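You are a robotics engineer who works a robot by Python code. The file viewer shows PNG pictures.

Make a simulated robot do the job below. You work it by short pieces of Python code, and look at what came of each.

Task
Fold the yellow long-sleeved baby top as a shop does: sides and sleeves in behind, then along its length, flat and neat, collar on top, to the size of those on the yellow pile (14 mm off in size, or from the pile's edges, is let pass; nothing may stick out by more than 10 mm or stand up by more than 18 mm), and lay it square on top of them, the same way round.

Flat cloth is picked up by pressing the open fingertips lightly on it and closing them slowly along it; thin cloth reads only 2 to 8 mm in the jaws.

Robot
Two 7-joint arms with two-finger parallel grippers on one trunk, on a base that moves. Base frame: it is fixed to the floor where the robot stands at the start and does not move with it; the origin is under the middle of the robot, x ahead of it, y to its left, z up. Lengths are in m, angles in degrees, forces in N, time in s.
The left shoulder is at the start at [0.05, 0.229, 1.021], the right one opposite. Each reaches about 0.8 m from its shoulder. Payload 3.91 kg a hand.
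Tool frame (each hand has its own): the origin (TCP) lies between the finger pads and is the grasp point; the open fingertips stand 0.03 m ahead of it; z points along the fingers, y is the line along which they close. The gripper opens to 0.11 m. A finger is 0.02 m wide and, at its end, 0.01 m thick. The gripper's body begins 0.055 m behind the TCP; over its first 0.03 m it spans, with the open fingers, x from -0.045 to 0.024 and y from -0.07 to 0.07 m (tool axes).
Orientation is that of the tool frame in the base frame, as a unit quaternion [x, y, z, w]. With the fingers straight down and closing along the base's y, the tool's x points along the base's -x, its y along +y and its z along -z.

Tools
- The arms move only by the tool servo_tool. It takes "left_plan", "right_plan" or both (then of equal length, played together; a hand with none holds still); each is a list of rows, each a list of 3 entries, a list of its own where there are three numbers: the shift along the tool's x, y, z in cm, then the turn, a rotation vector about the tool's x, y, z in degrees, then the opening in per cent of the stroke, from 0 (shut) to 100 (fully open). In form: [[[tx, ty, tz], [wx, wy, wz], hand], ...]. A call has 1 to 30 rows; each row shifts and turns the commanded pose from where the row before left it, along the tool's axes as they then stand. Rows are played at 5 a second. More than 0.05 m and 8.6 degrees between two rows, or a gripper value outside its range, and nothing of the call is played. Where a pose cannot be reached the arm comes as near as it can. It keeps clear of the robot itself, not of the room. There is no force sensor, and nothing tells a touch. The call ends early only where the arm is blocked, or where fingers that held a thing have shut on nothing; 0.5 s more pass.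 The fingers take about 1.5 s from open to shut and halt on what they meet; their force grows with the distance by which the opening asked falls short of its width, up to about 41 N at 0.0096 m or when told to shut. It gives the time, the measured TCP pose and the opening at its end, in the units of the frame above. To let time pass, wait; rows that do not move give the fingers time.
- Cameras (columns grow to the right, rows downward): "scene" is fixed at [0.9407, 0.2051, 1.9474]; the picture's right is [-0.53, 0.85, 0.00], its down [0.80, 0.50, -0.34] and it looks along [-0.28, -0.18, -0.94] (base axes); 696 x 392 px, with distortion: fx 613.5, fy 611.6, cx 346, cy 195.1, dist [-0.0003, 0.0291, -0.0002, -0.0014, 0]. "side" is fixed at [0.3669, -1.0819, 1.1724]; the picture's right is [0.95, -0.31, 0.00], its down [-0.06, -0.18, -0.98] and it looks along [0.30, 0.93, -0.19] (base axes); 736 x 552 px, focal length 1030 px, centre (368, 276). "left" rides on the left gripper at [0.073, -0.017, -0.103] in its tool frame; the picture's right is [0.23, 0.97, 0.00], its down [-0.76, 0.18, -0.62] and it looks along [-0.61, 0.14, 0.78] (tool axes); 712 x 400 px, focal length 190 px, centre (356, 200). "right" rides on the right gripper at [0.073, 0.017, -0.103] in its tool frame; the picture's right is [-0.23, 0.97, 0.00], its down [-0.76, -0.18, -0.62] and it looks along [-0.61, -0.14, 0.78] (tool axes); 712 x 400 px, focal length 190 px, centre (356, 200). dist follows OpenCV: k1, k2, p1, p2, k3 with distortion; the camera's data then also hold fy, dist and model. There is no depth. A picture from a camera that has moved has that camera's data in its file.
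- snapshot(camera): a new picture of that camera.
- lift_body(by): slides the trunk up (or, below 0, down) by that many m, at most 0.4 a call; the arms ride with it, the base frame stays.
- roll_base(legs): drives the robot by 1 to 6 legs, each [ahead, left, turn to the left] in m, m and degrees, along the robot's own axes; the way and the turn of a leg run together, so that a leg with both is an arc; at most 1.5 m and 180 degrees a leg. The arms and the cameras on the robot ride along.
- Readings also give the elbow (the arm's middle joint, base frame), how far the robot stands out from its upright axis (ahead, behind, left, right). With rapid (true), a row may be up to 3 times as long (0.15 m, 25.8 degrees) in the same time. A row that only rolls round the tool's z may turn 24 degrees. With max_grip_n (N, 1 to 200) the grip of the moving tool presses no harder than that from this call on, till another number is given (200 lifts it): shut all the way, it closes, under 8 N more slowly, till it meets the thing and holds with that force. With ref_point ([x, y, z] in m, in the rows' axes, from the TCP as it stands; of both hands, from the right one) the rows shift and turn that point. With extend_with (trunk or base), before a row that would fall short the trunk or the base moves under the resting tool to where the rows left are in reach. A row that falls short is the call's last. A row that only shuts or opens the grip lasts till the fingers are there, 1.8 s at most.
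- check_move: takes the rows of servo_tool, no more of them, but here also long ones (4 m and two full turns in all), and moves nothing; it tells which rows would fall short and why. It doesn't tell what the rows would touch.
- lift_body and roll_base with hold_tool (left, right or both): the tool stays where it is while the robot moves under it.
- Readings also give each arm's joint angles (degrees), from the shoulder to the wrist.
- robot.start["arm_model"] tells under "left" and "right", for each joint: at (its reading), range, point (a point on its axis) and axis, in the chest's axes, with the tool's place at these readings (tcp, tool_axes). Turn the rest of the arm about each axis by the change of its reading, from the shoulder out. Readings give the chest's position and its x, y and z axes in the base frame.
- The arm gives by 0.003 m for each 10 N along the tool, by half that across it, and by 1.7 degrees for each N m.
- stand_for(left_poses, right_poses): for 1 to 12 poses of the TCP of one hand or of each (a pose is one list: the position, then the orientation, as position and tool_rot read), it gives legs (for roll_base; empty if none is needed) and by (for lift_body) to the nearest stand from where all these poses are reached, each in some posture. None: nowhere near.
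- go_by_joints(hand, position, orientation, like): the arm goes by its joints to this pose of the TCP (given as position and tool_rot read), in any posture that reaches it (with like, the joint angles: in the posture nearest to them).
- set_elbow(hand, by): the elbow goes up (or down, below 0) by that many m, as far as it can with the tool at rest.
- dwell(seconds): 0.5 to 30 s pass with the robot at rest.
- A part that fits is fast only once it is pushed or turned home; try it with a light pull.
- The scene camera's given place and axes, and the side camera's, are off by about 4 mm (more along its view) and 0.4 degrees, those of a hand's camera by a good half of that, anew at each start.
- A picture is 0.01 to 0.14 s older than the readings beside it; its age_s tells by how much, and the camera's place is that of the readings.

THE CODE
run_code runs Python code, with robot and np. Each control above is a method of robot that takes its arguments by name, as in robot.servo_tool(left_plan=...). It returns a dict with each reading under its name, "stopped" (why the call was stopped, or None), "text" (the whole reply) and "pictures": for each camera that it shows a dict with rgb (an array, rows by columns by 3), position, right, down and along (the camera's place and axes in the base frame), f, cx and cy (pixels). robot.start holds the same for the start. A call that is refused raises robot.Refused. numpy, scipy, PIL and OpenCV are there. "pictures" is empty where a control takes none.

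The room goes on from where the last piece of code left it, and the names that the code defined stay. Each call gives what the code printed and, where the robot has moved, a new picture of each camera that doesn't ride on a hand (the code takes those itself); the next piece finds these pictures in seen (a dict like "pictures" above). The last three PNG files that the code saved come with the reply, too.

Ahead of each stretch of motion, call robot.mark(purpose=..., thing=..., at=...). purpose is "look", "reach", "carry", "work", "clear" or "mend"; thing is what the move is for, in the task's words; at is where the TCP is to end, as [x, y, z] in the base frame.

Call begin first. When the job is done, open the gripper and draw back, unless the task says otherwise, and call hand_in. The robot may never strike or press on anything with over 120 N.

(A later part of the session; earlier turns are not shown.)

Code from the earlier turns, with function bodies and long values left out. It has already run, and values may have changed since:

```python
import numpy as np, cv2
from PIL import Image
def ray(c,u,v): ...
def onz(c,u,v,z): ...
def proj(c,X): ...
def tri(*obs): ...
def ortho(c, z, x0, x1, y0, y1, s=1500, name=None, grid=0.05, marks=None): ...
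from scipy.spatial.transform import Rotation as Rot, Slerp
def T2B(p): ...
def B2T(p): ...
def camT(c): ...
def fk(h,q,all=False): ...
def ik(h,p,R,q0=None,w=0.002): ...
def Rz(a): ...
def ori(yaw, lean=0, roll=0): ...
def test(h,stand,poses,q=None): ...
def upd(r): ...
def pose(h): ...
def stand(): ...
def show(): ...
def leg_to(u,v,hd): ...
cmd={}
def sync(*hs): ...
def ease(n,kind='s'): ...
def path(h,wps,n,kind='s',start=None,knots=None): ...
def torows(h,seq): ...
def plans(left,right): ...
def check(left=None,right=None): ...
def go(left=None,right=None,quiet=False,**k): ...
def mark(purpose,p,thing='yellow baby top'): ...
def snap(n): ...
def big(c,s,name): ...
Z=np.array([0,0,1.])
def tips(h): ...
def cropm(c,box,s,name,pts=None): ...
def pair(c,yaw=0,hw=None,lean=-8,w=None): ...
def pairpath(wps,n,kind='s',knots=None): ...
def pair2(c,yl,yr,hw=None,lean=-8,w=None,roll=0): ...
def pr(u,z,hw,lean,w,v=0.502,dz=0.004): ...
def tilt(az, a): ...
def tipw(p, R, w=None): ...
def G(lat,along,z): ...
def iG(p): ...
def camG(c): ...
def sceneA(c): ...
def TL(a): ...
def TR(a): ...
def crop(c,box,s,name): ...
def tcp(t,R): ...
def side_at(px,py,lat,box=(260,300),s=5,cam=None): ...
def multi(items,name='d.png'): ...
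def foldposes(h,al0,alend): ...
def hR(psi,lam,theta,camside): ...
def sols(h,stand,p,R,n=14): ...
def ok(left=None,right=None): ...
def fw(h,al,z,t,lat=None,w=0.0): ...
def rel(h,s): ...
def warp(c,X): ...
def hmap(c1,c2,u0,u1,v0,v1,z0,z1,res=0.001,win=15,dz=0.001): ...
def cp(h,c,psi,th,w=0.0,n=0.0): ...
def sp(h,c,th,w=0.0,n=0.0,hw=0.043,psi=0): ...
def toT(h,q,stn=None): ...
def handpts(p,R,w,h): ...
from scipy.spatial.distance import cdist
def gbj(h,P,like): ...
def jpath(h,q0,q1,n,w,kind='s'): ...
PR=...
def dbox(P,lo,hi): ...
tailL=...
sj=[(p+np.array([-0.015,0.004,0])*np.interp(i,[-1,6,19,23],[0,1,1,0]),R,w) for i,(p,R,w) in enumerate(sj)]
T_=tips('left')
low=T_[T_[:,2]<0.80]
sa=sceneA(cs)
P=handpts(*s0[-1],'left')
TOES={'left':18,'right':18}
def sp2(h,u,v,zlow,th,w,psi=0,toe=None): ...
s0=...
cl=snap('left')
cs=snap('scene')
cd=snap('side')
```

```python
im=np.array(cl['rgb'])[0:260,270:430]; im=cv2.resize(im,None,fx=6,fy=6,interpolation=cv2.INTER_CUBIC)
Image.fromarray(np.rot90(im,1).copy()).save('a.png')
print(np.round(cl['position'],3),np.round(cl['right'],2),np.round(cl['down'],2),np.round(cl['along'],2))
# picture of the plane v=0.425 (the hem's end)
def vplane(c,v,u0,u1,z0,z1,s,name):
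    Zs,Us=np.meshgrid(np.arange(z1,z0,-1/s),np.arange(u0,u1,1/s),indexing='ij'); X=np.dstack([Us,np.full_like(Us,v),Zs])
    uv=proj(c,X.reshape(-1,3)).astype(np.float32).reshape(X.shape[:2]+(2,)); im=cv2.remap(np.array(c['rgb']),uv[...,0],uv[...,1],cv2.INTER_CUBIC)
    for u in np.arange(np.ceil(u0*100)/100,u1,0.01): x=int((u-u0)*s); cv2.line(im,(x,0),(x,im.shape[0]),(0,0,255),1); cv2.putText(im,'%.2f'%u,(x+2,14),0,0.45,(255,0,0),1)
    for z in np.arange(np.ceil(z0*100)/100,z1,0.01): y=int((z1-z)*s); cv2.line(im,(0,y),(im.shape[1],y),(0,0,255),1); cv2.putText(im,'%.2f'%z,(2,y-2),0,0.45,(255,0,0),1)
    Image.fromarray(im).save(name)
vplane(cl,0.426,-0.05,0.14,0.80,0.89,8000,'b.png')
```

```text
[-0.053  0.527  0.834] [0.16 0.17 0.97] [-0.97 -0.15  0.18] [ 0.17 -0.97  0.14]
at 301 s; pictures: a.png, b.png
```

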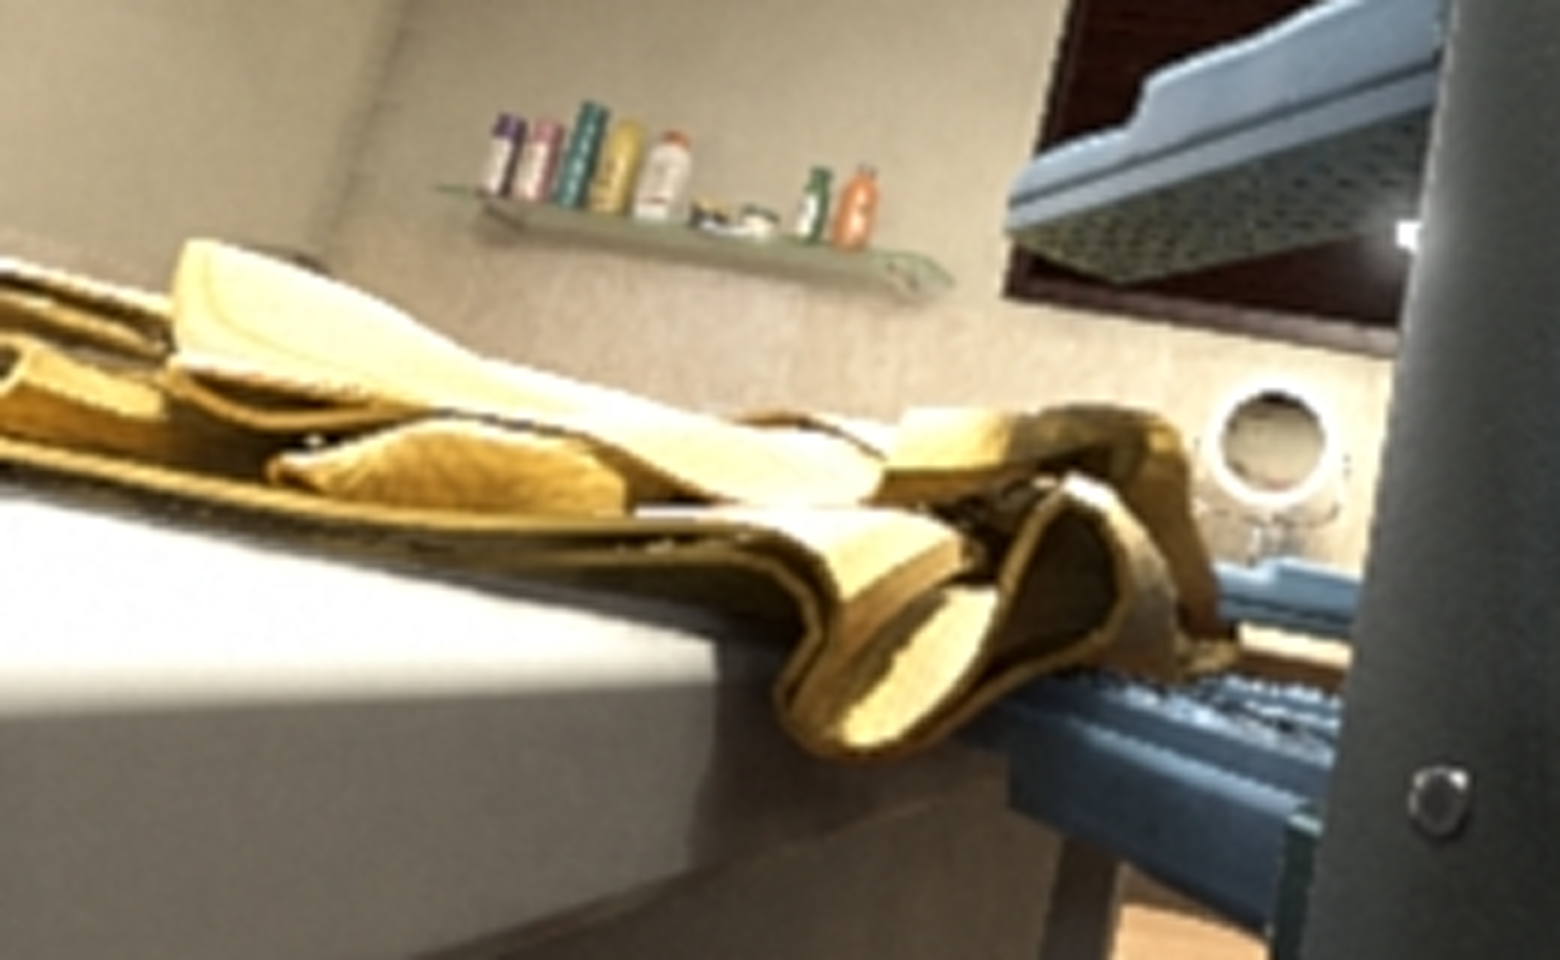

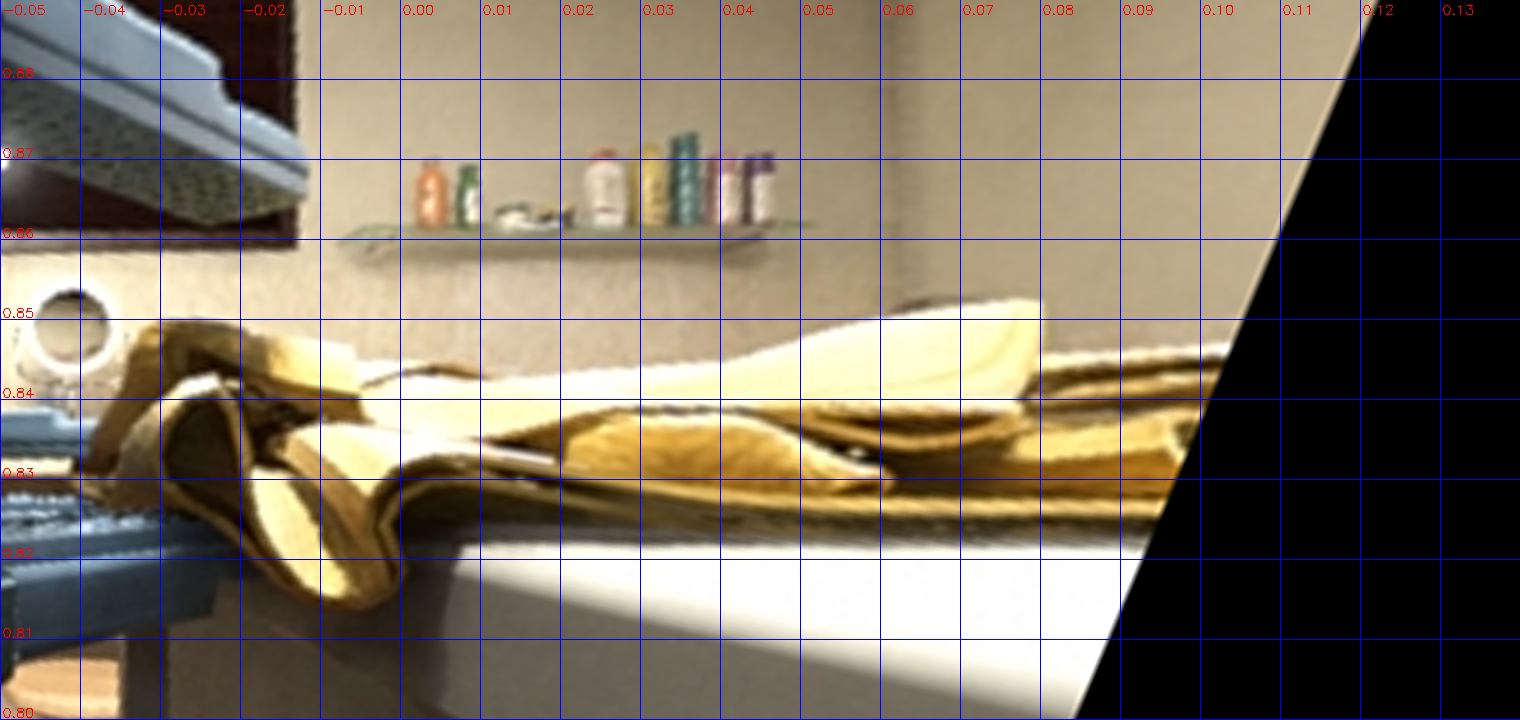

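```python
s0=path('left',[sp2('left',0.000,0.384,0.805,-5,0.075,toe=42),sp2('left',-0.002,0.381,0.782,-12,0.095,toe=34),sp2('left',-0.001,0.368,0.780,-18,0.097,toe=22)],10,'s')
ok(s0,None); mark('mend',sp2('left',0.002,0.389,0.8235,0,0.05,toe=22)[0],'hem corner of the yellow baby top'); r=go(s0,None)
cl=snap('left'); vplane(cl,0.426,-0.05,0.08,0.77,0.87,8000,'a.png'); big(cl,2,'b.png')
cr=snap('right')
```

```text
left off mm [-1.8  0.8  1.5] deg 0.1 w 0.0962
at 303 s; pictures: scene, side, a.png, b.png
```

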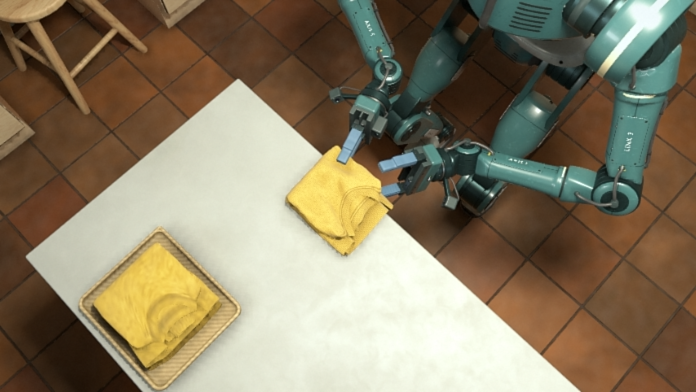

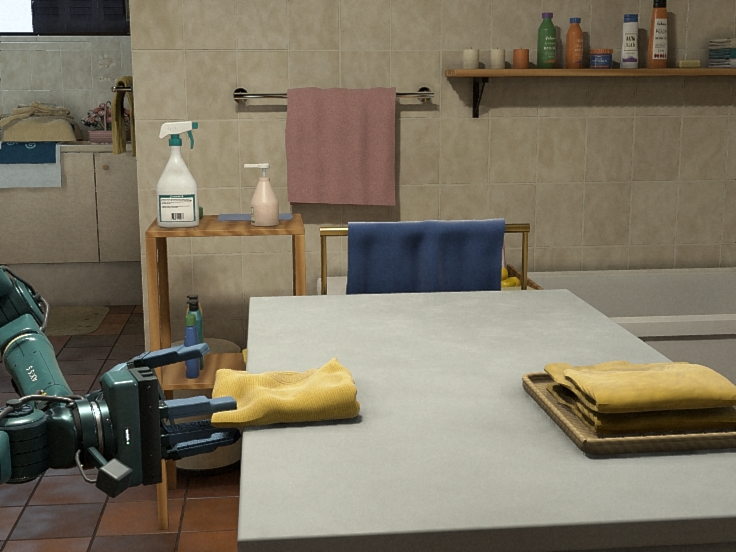

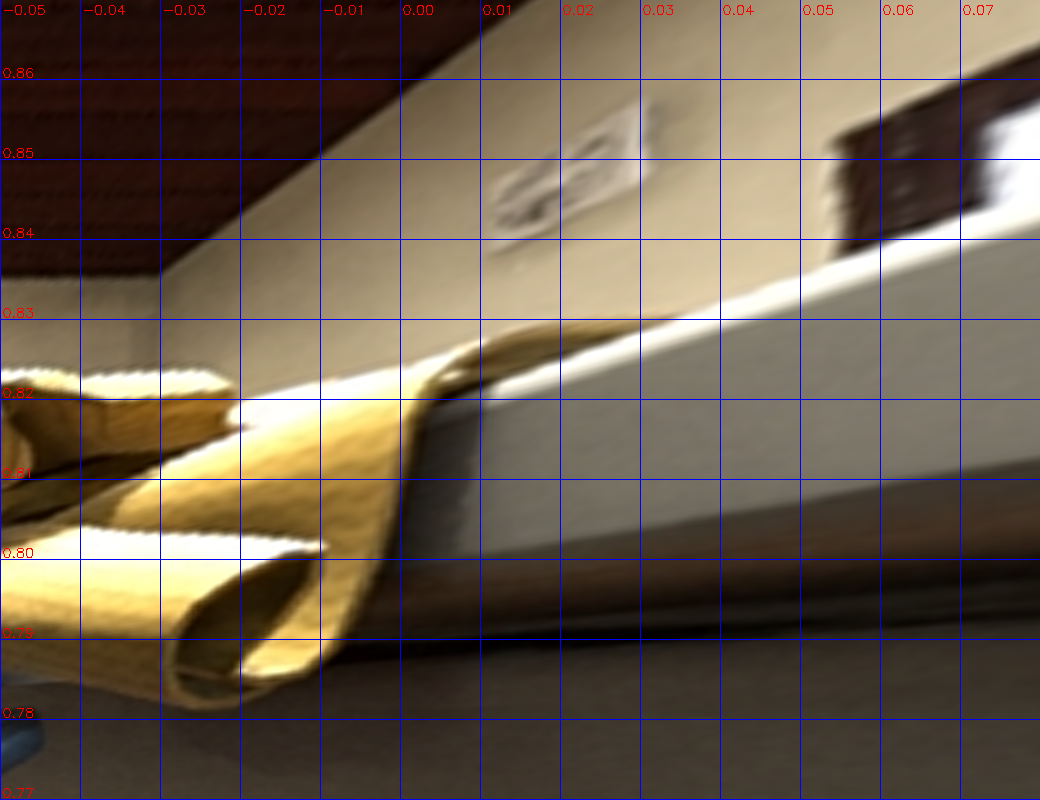

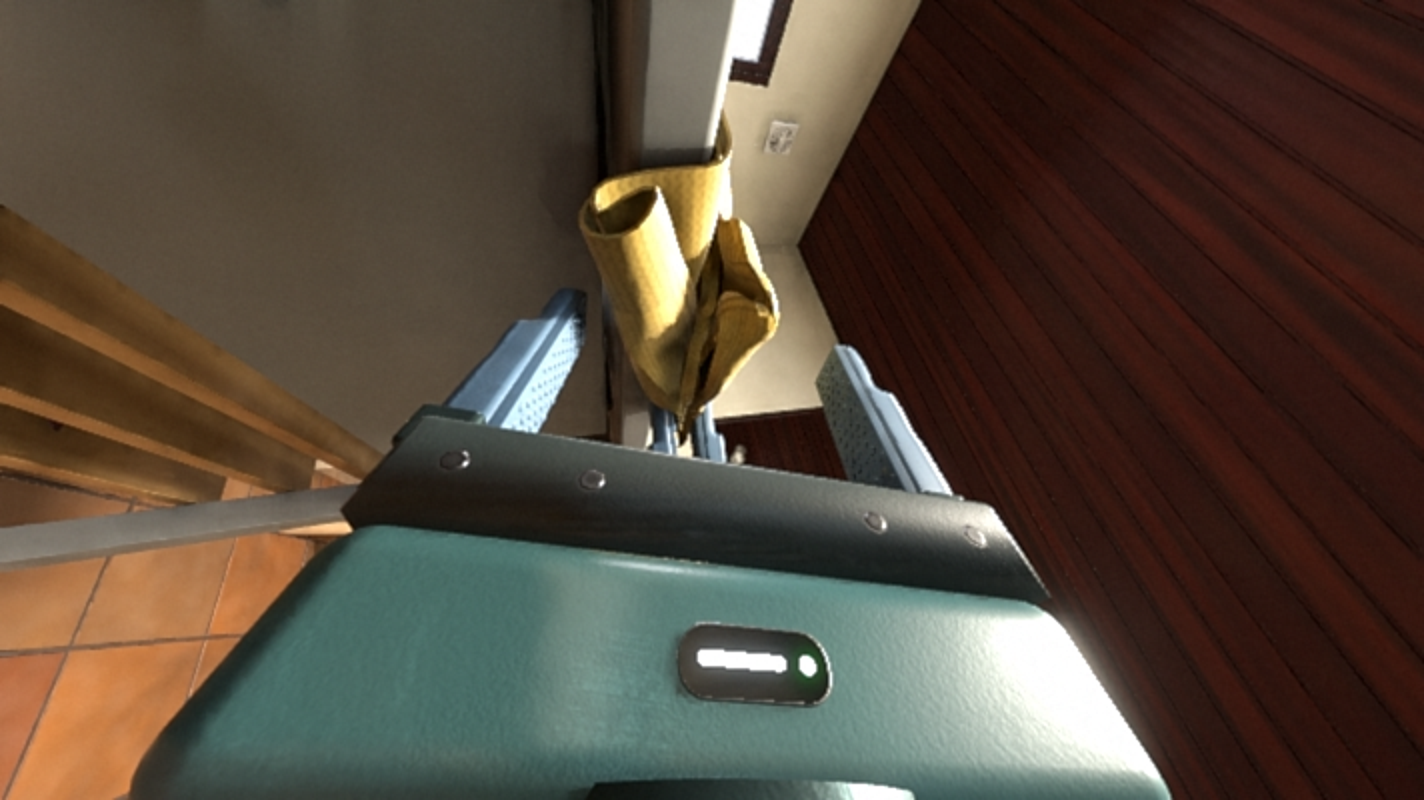

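```python
show()
cs=snap('scene'); cd=snap('side'); cl=snap('left'); cr=snap('right')
ortho(sceneA(cs),0.845,-0.08,0.16,0.22,0.48,4000,'a.png')
big(cl,2,'b.png')
big(cd,2,'c.png')
print(TOES, cmd)
```

```text
t 302.9 stopped None stand [-0.482  0.343 -0.3    1.106]
left [-0.0443  0.3801  0.819 ] z [ 0.882 -0.375  0.285] y [-0.307  0.001  0.952] w 0.0962 [18.8, 31.0, -72.5, 100.2, -95.1, -52.2, 24.3]
right [-0.0332  0.2835  0.8264] z [0.95  0.311 0.003] y [ 0.002  0.004 -1.   ] w 0.0111 [14.9, 32.8, -63.1, 112.5, -63.3, -45.7, 1.3]
{'left': 42, 'right': 18} {'left': (array([-0.04244145,  0.3792382 ,  0.81753077]), array([[ 3.56272042e-01, -3.09016994e-01,  8.81804247e-01],
       [ 9.27183855e-01, -5.55111512e-17, -3.74606593e-01],
       [ 1.15759804e-01,  9.51056516e-01,  2.86515568e-01]]), 0.097), 'right': (array([-0.0325317 ,  0.28372949,  0.8259    ]), array([[ 3.09016994e-01, -1.11022302e-16,  9.51056516e-01],
       [-9.51056516e-01, -1.11022302e-16,  3.09016994e-01],
       [ 1.11022302e-16, -1.00000000e+00, -1.66533454e-16]]), 0.0)}
at 303 s; pictures: a.png, b.png, c.png
```

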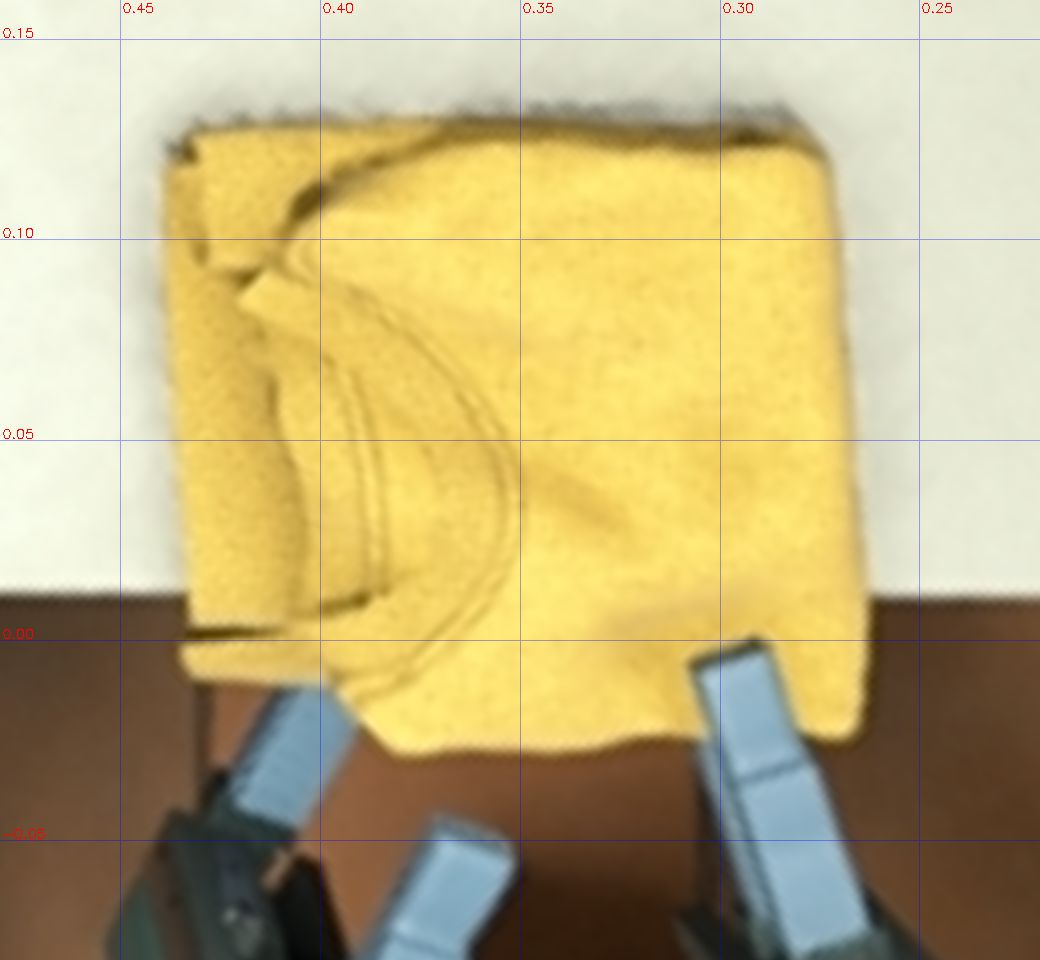

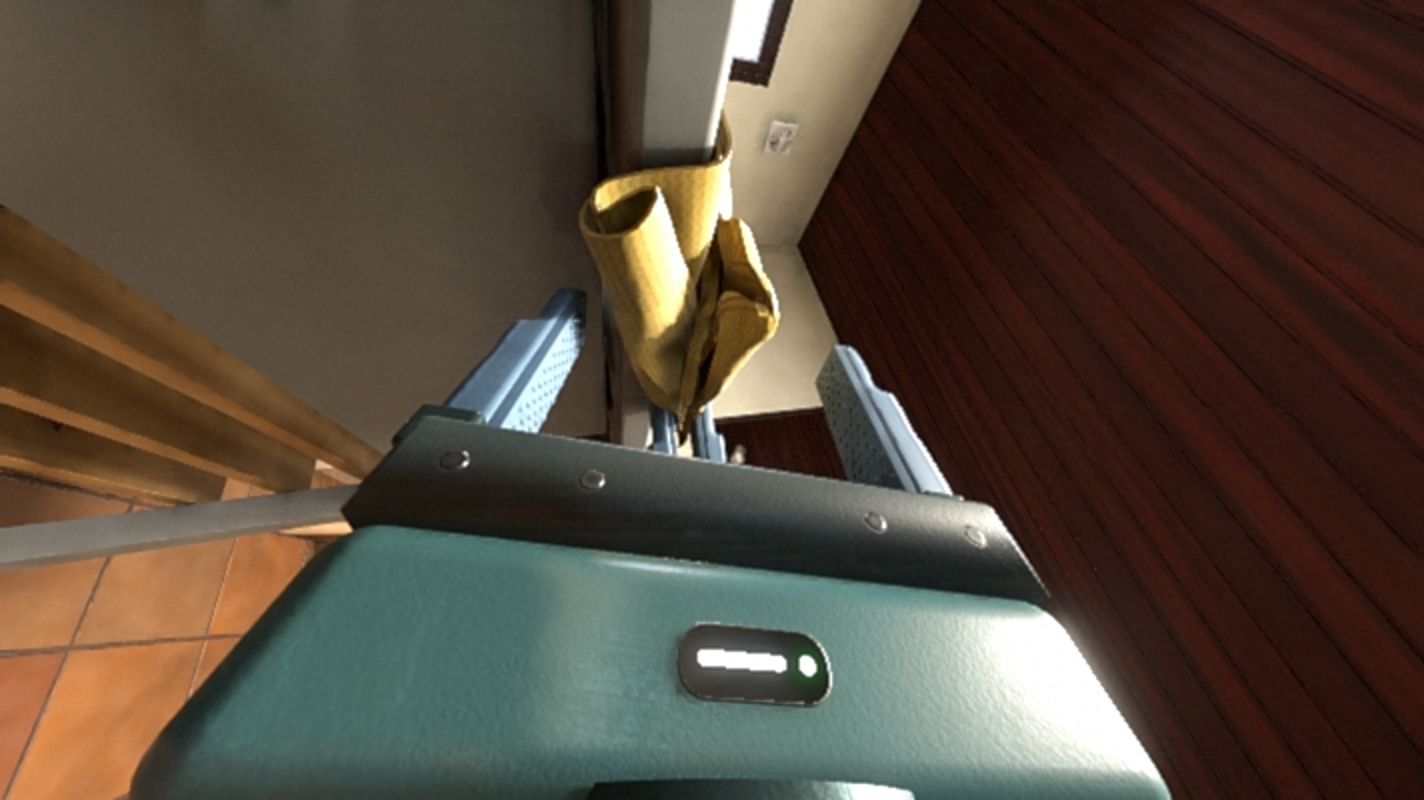

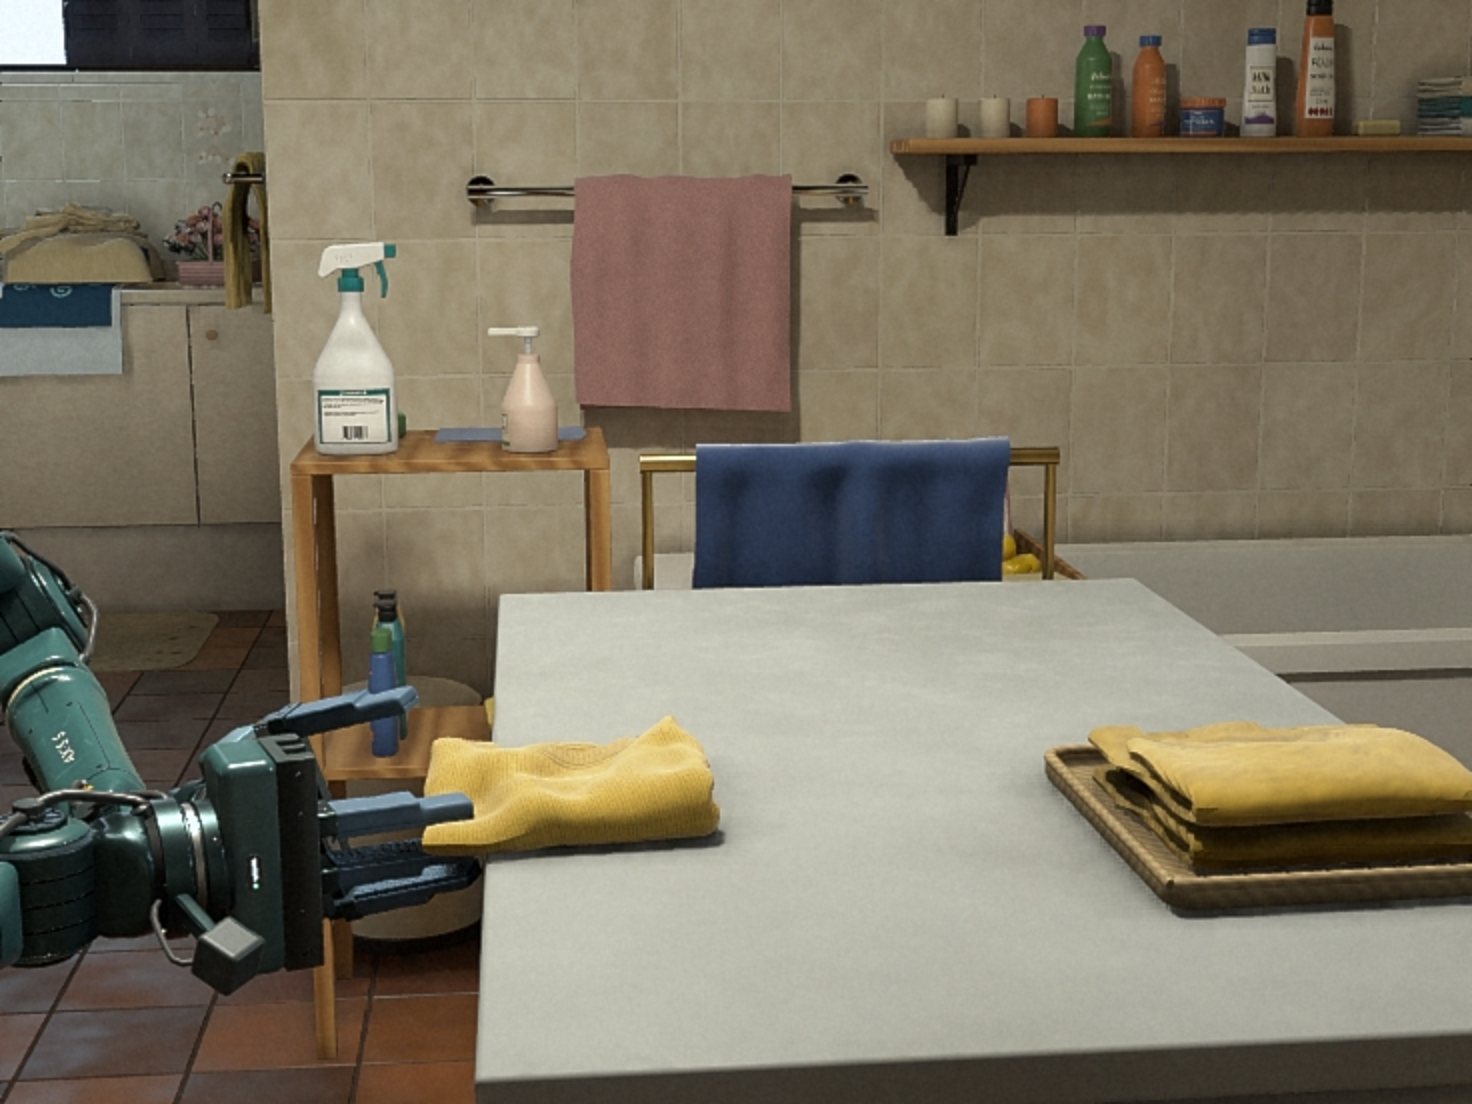

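```python
vplane(cl,0.426,-0.08,0.14,0.75,0.90,5000,'a.png')
crop(cl,(270,40,420,230),6,'b.png')
big(cr,2,'c.png')
print(np.round(tips('left'),4))
```

```text
[[-6.600e-03  3.595e-01  7.806e-01]
 [ 6.000e-04  3.780e-01  7.829e-01]
 [-3.500e-03  3.595e-01  7.711e-01]
 [ 3.600e-03  3.780e-01  7.734e-01]
 [-3.620e-02  3.596e-01  8.722e-01]
 [-2.900e-02  3.781e-01  8.745e-01]
 [-3.920e-02  3.596e-01  8.817e-01]
 [-3.210e-02  3.781e-01  8.840e-01]]
at 303 s; pictures: a.png, b.png, c.png
```

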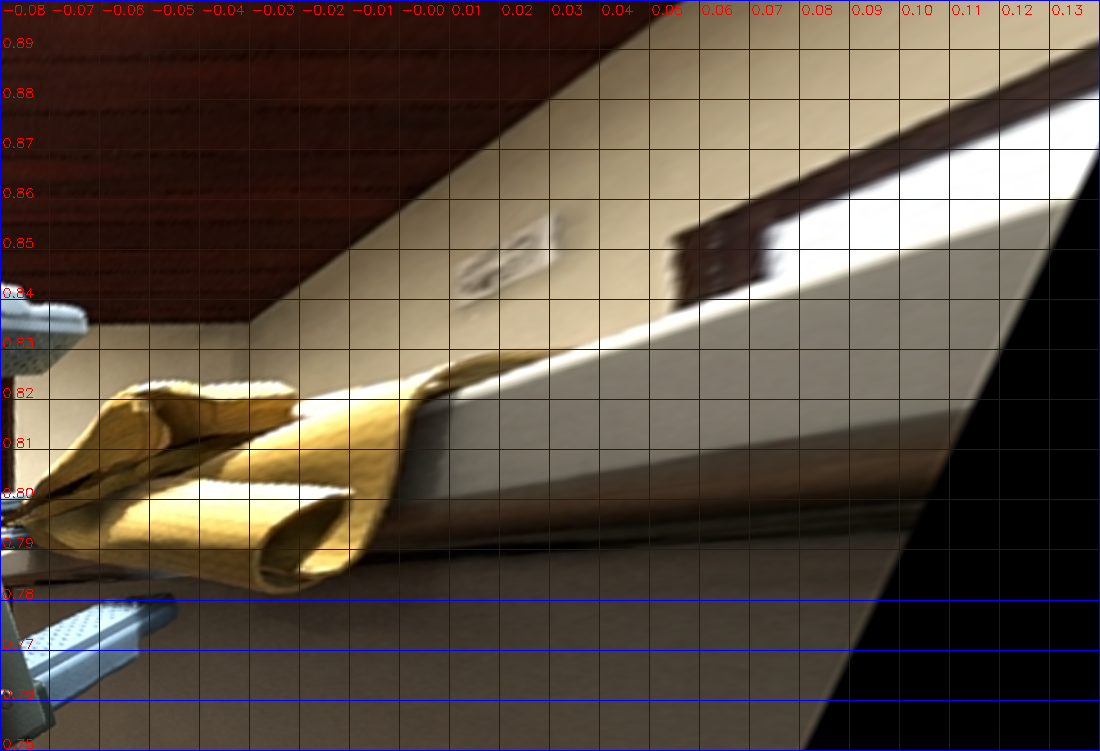

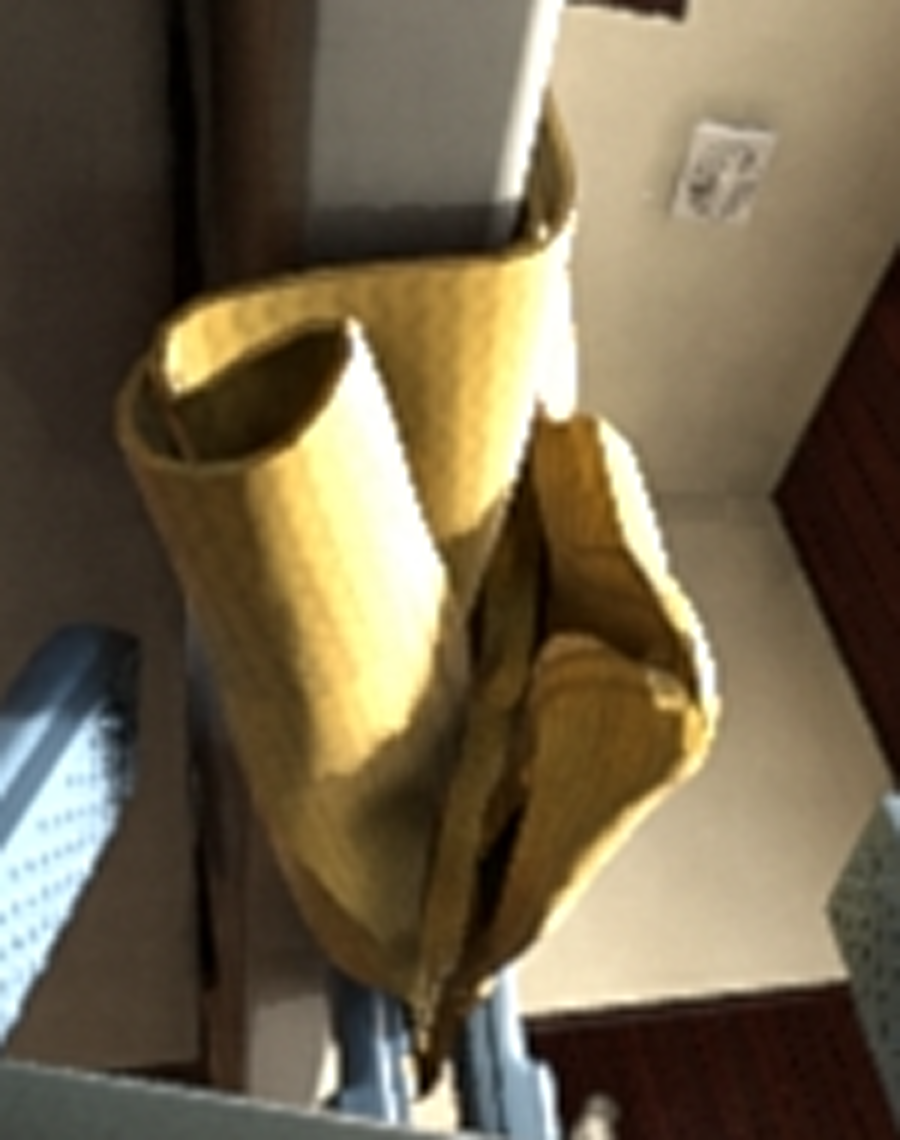

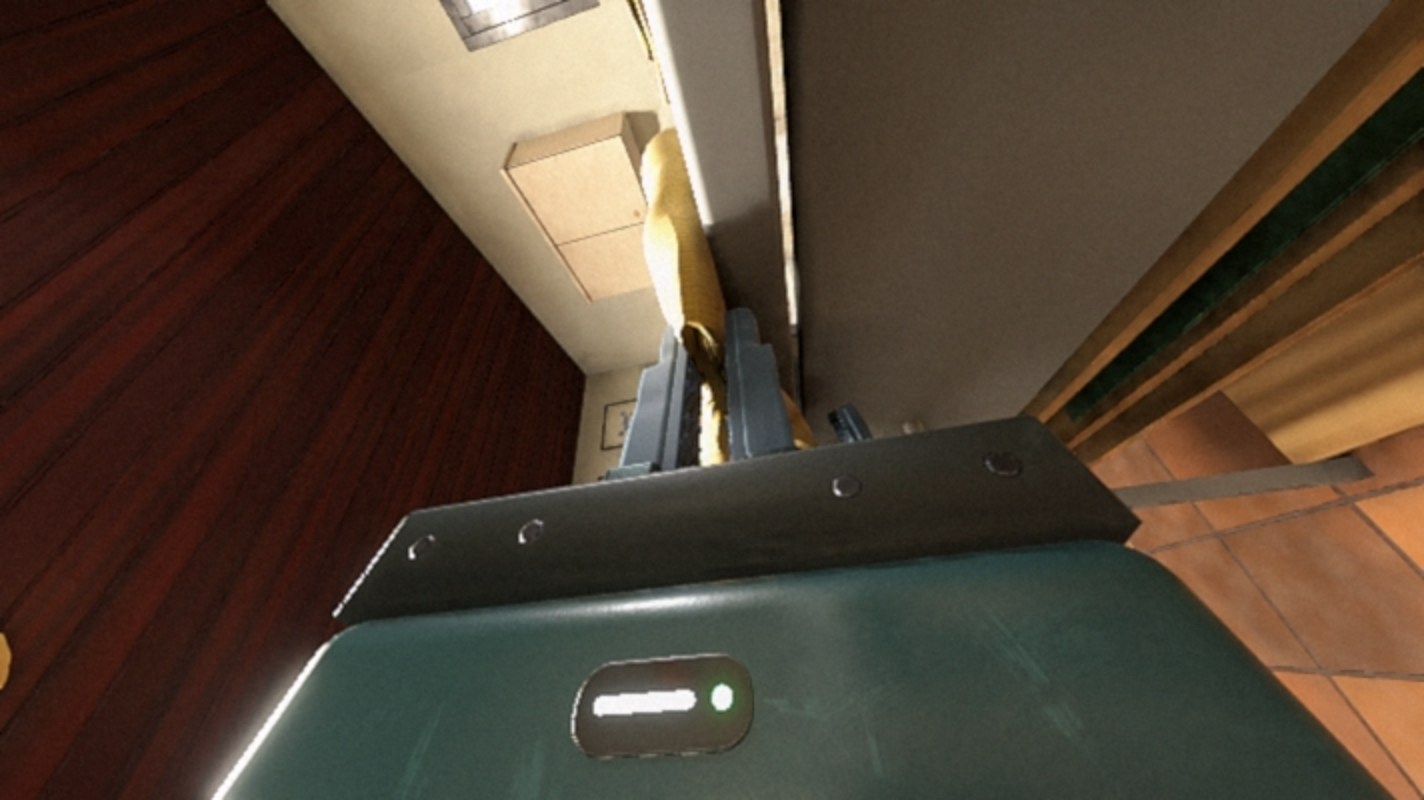

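```python
TOES['left']=20
w1=sp2('left',0.001,0.369,0.803,-14,0.085); w2=sp2('left',0.002,0.372,0.8235,0,0.058)
sl=path('left',[w1,w2],10,'s')
ok(sl,None); mark('reach',w2[0]); go(sl,None)
cl=snap('left'); cs=snap('scene')
vplane(cl,0.426,-0.08,0.14,0.75,0.90,5000,'a.png')
crop(cl,(250,20,450,230),5,'b.png')
ortho(sceneA(cs),0.845,-0.08,0.16,0.22,0.48,4000,'c.png')
```

```text
left off mm [-1.5  0.   1.5] deg 0.3 w 0.0573
at 306 s; pictures: scene, side, a.png, b.png, c.png
```

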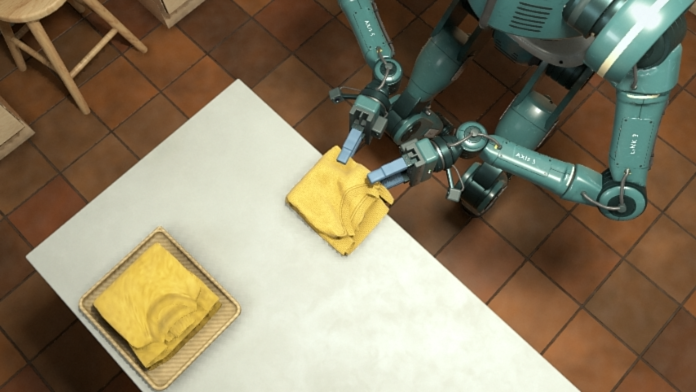

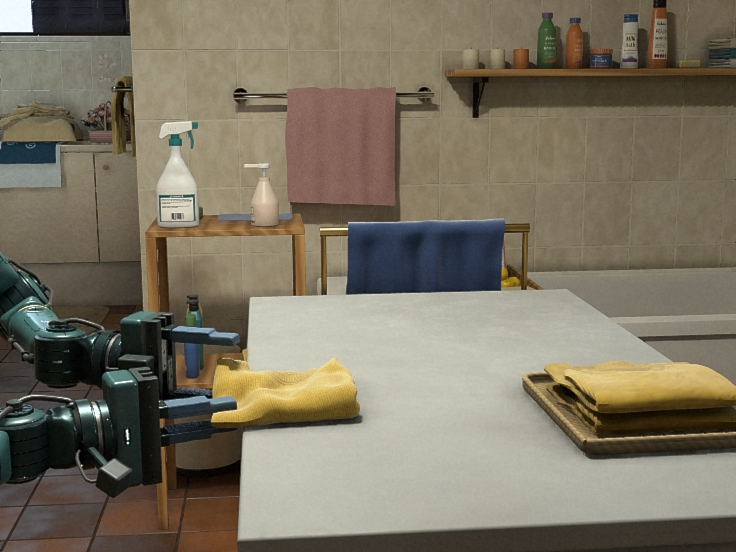

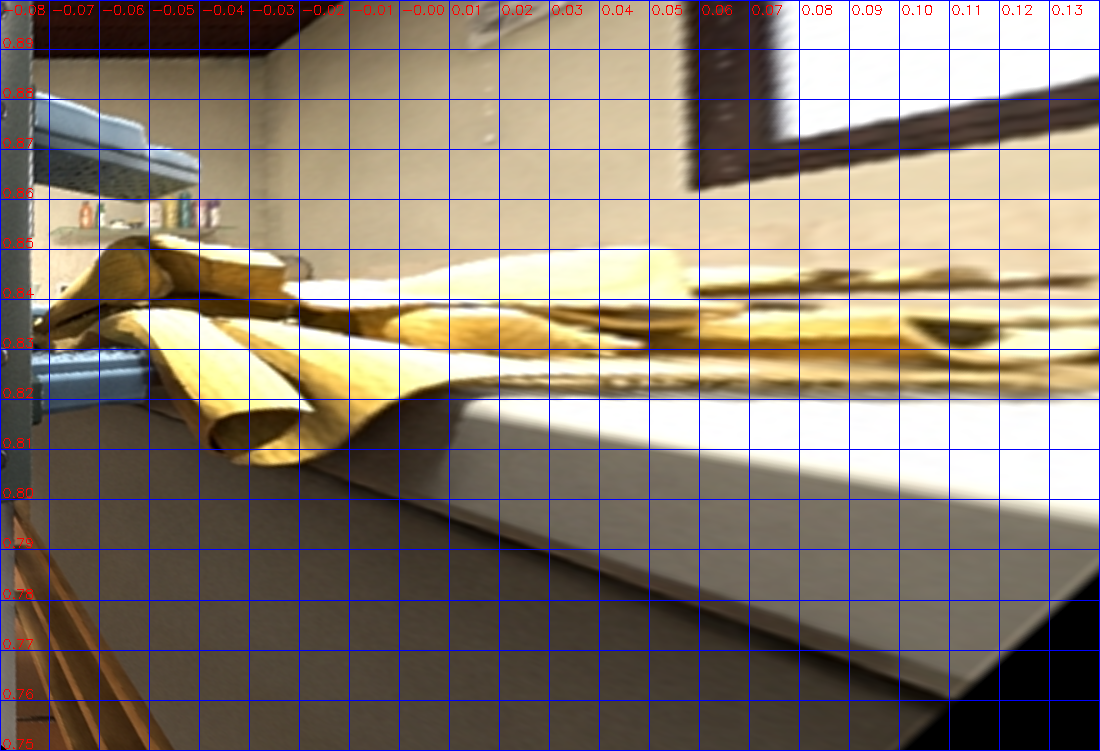

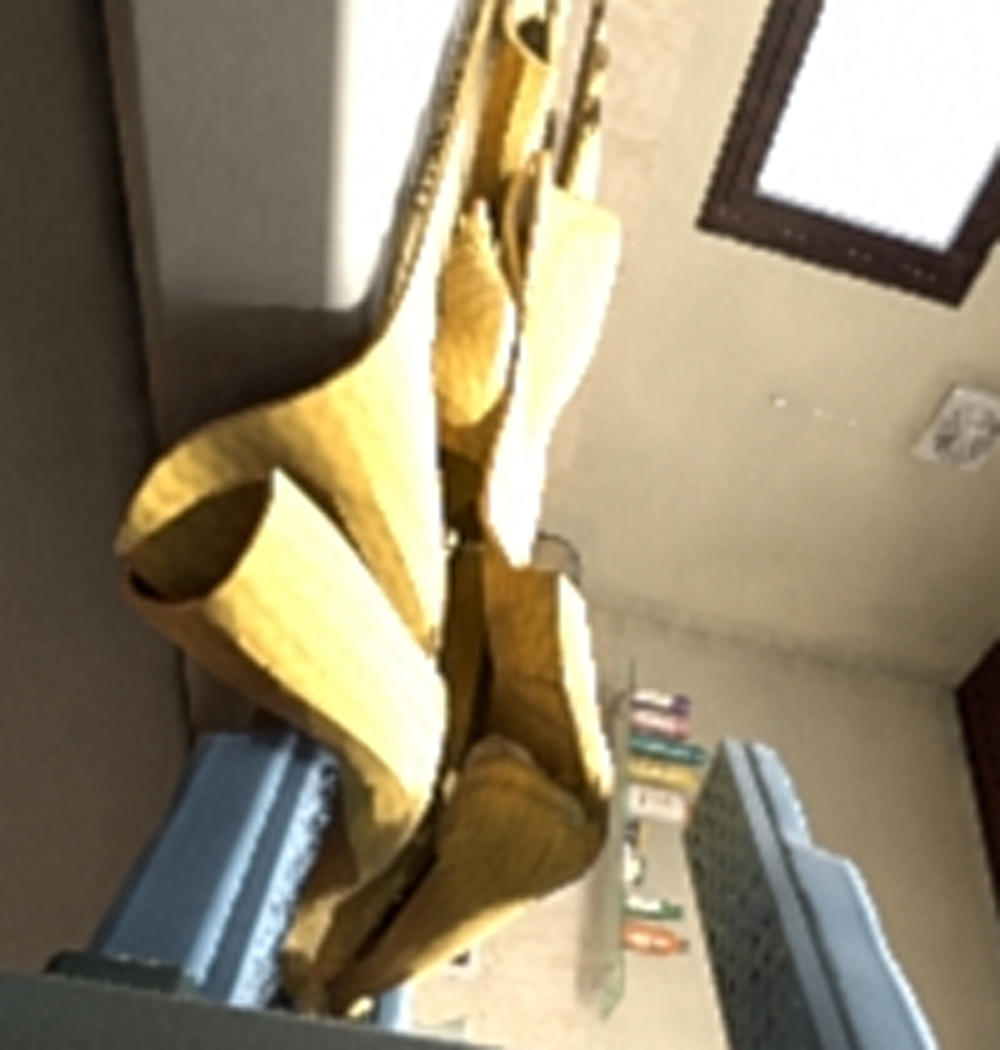

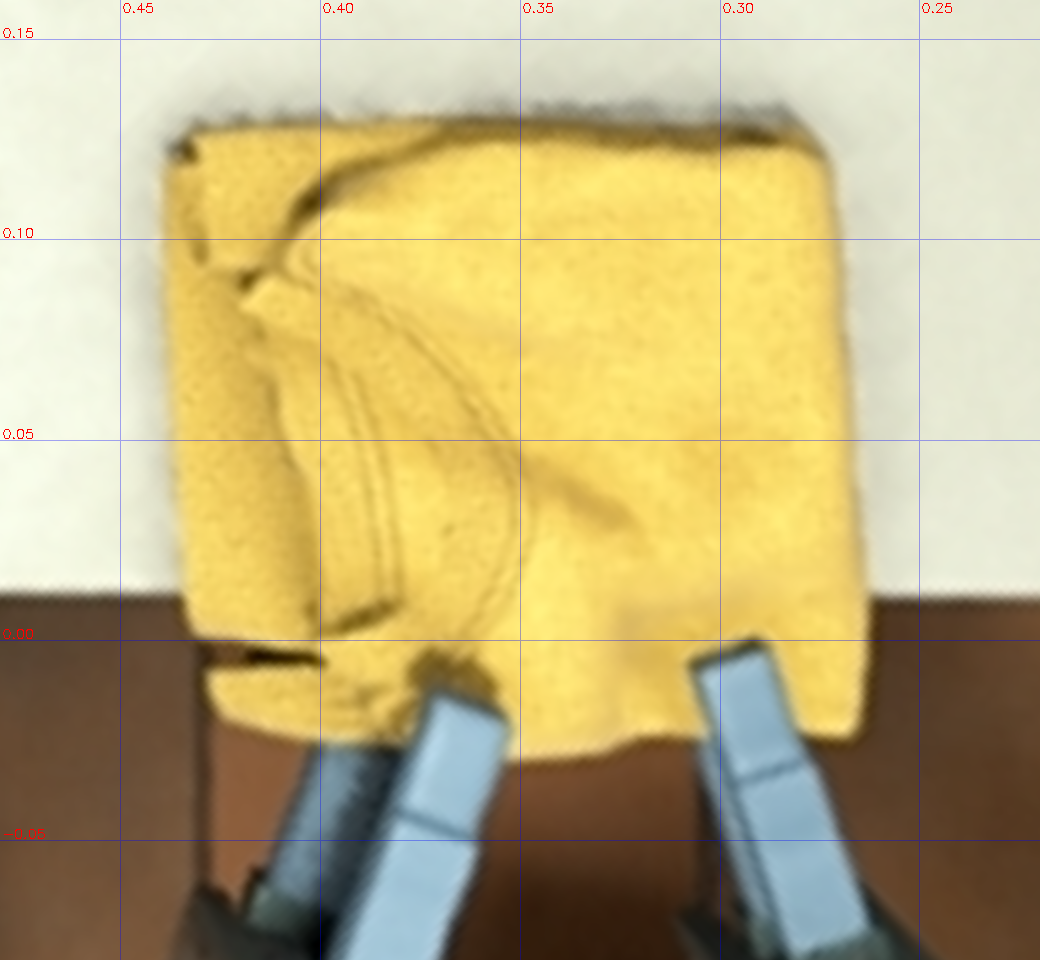

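```python
w1=sp2('left',0.0035,0.386,0.8245,0,0.045,toe=21)
sl=path('left',[w1],5,'s')
ok(sl,None); mark('reach',w1[0]); go(sl,None)
cl=snap('left'); cs=snap('scene')
vplane(cl,0.426,-0.08,0.14,0.75,0.90,5000,'a.png')
crop(cl,(250,20,450,230),5,'b.png')
ortho(sceneA(cs),0.845,-0.08,0.16,0.22,0.48,4000,'c.png')
```

```text
left off mm [-1.6  0.4  0.4] deg 0.4 w 0.0454
at 308 s; pictures: scene, side, a.png, b.png, c.png
```

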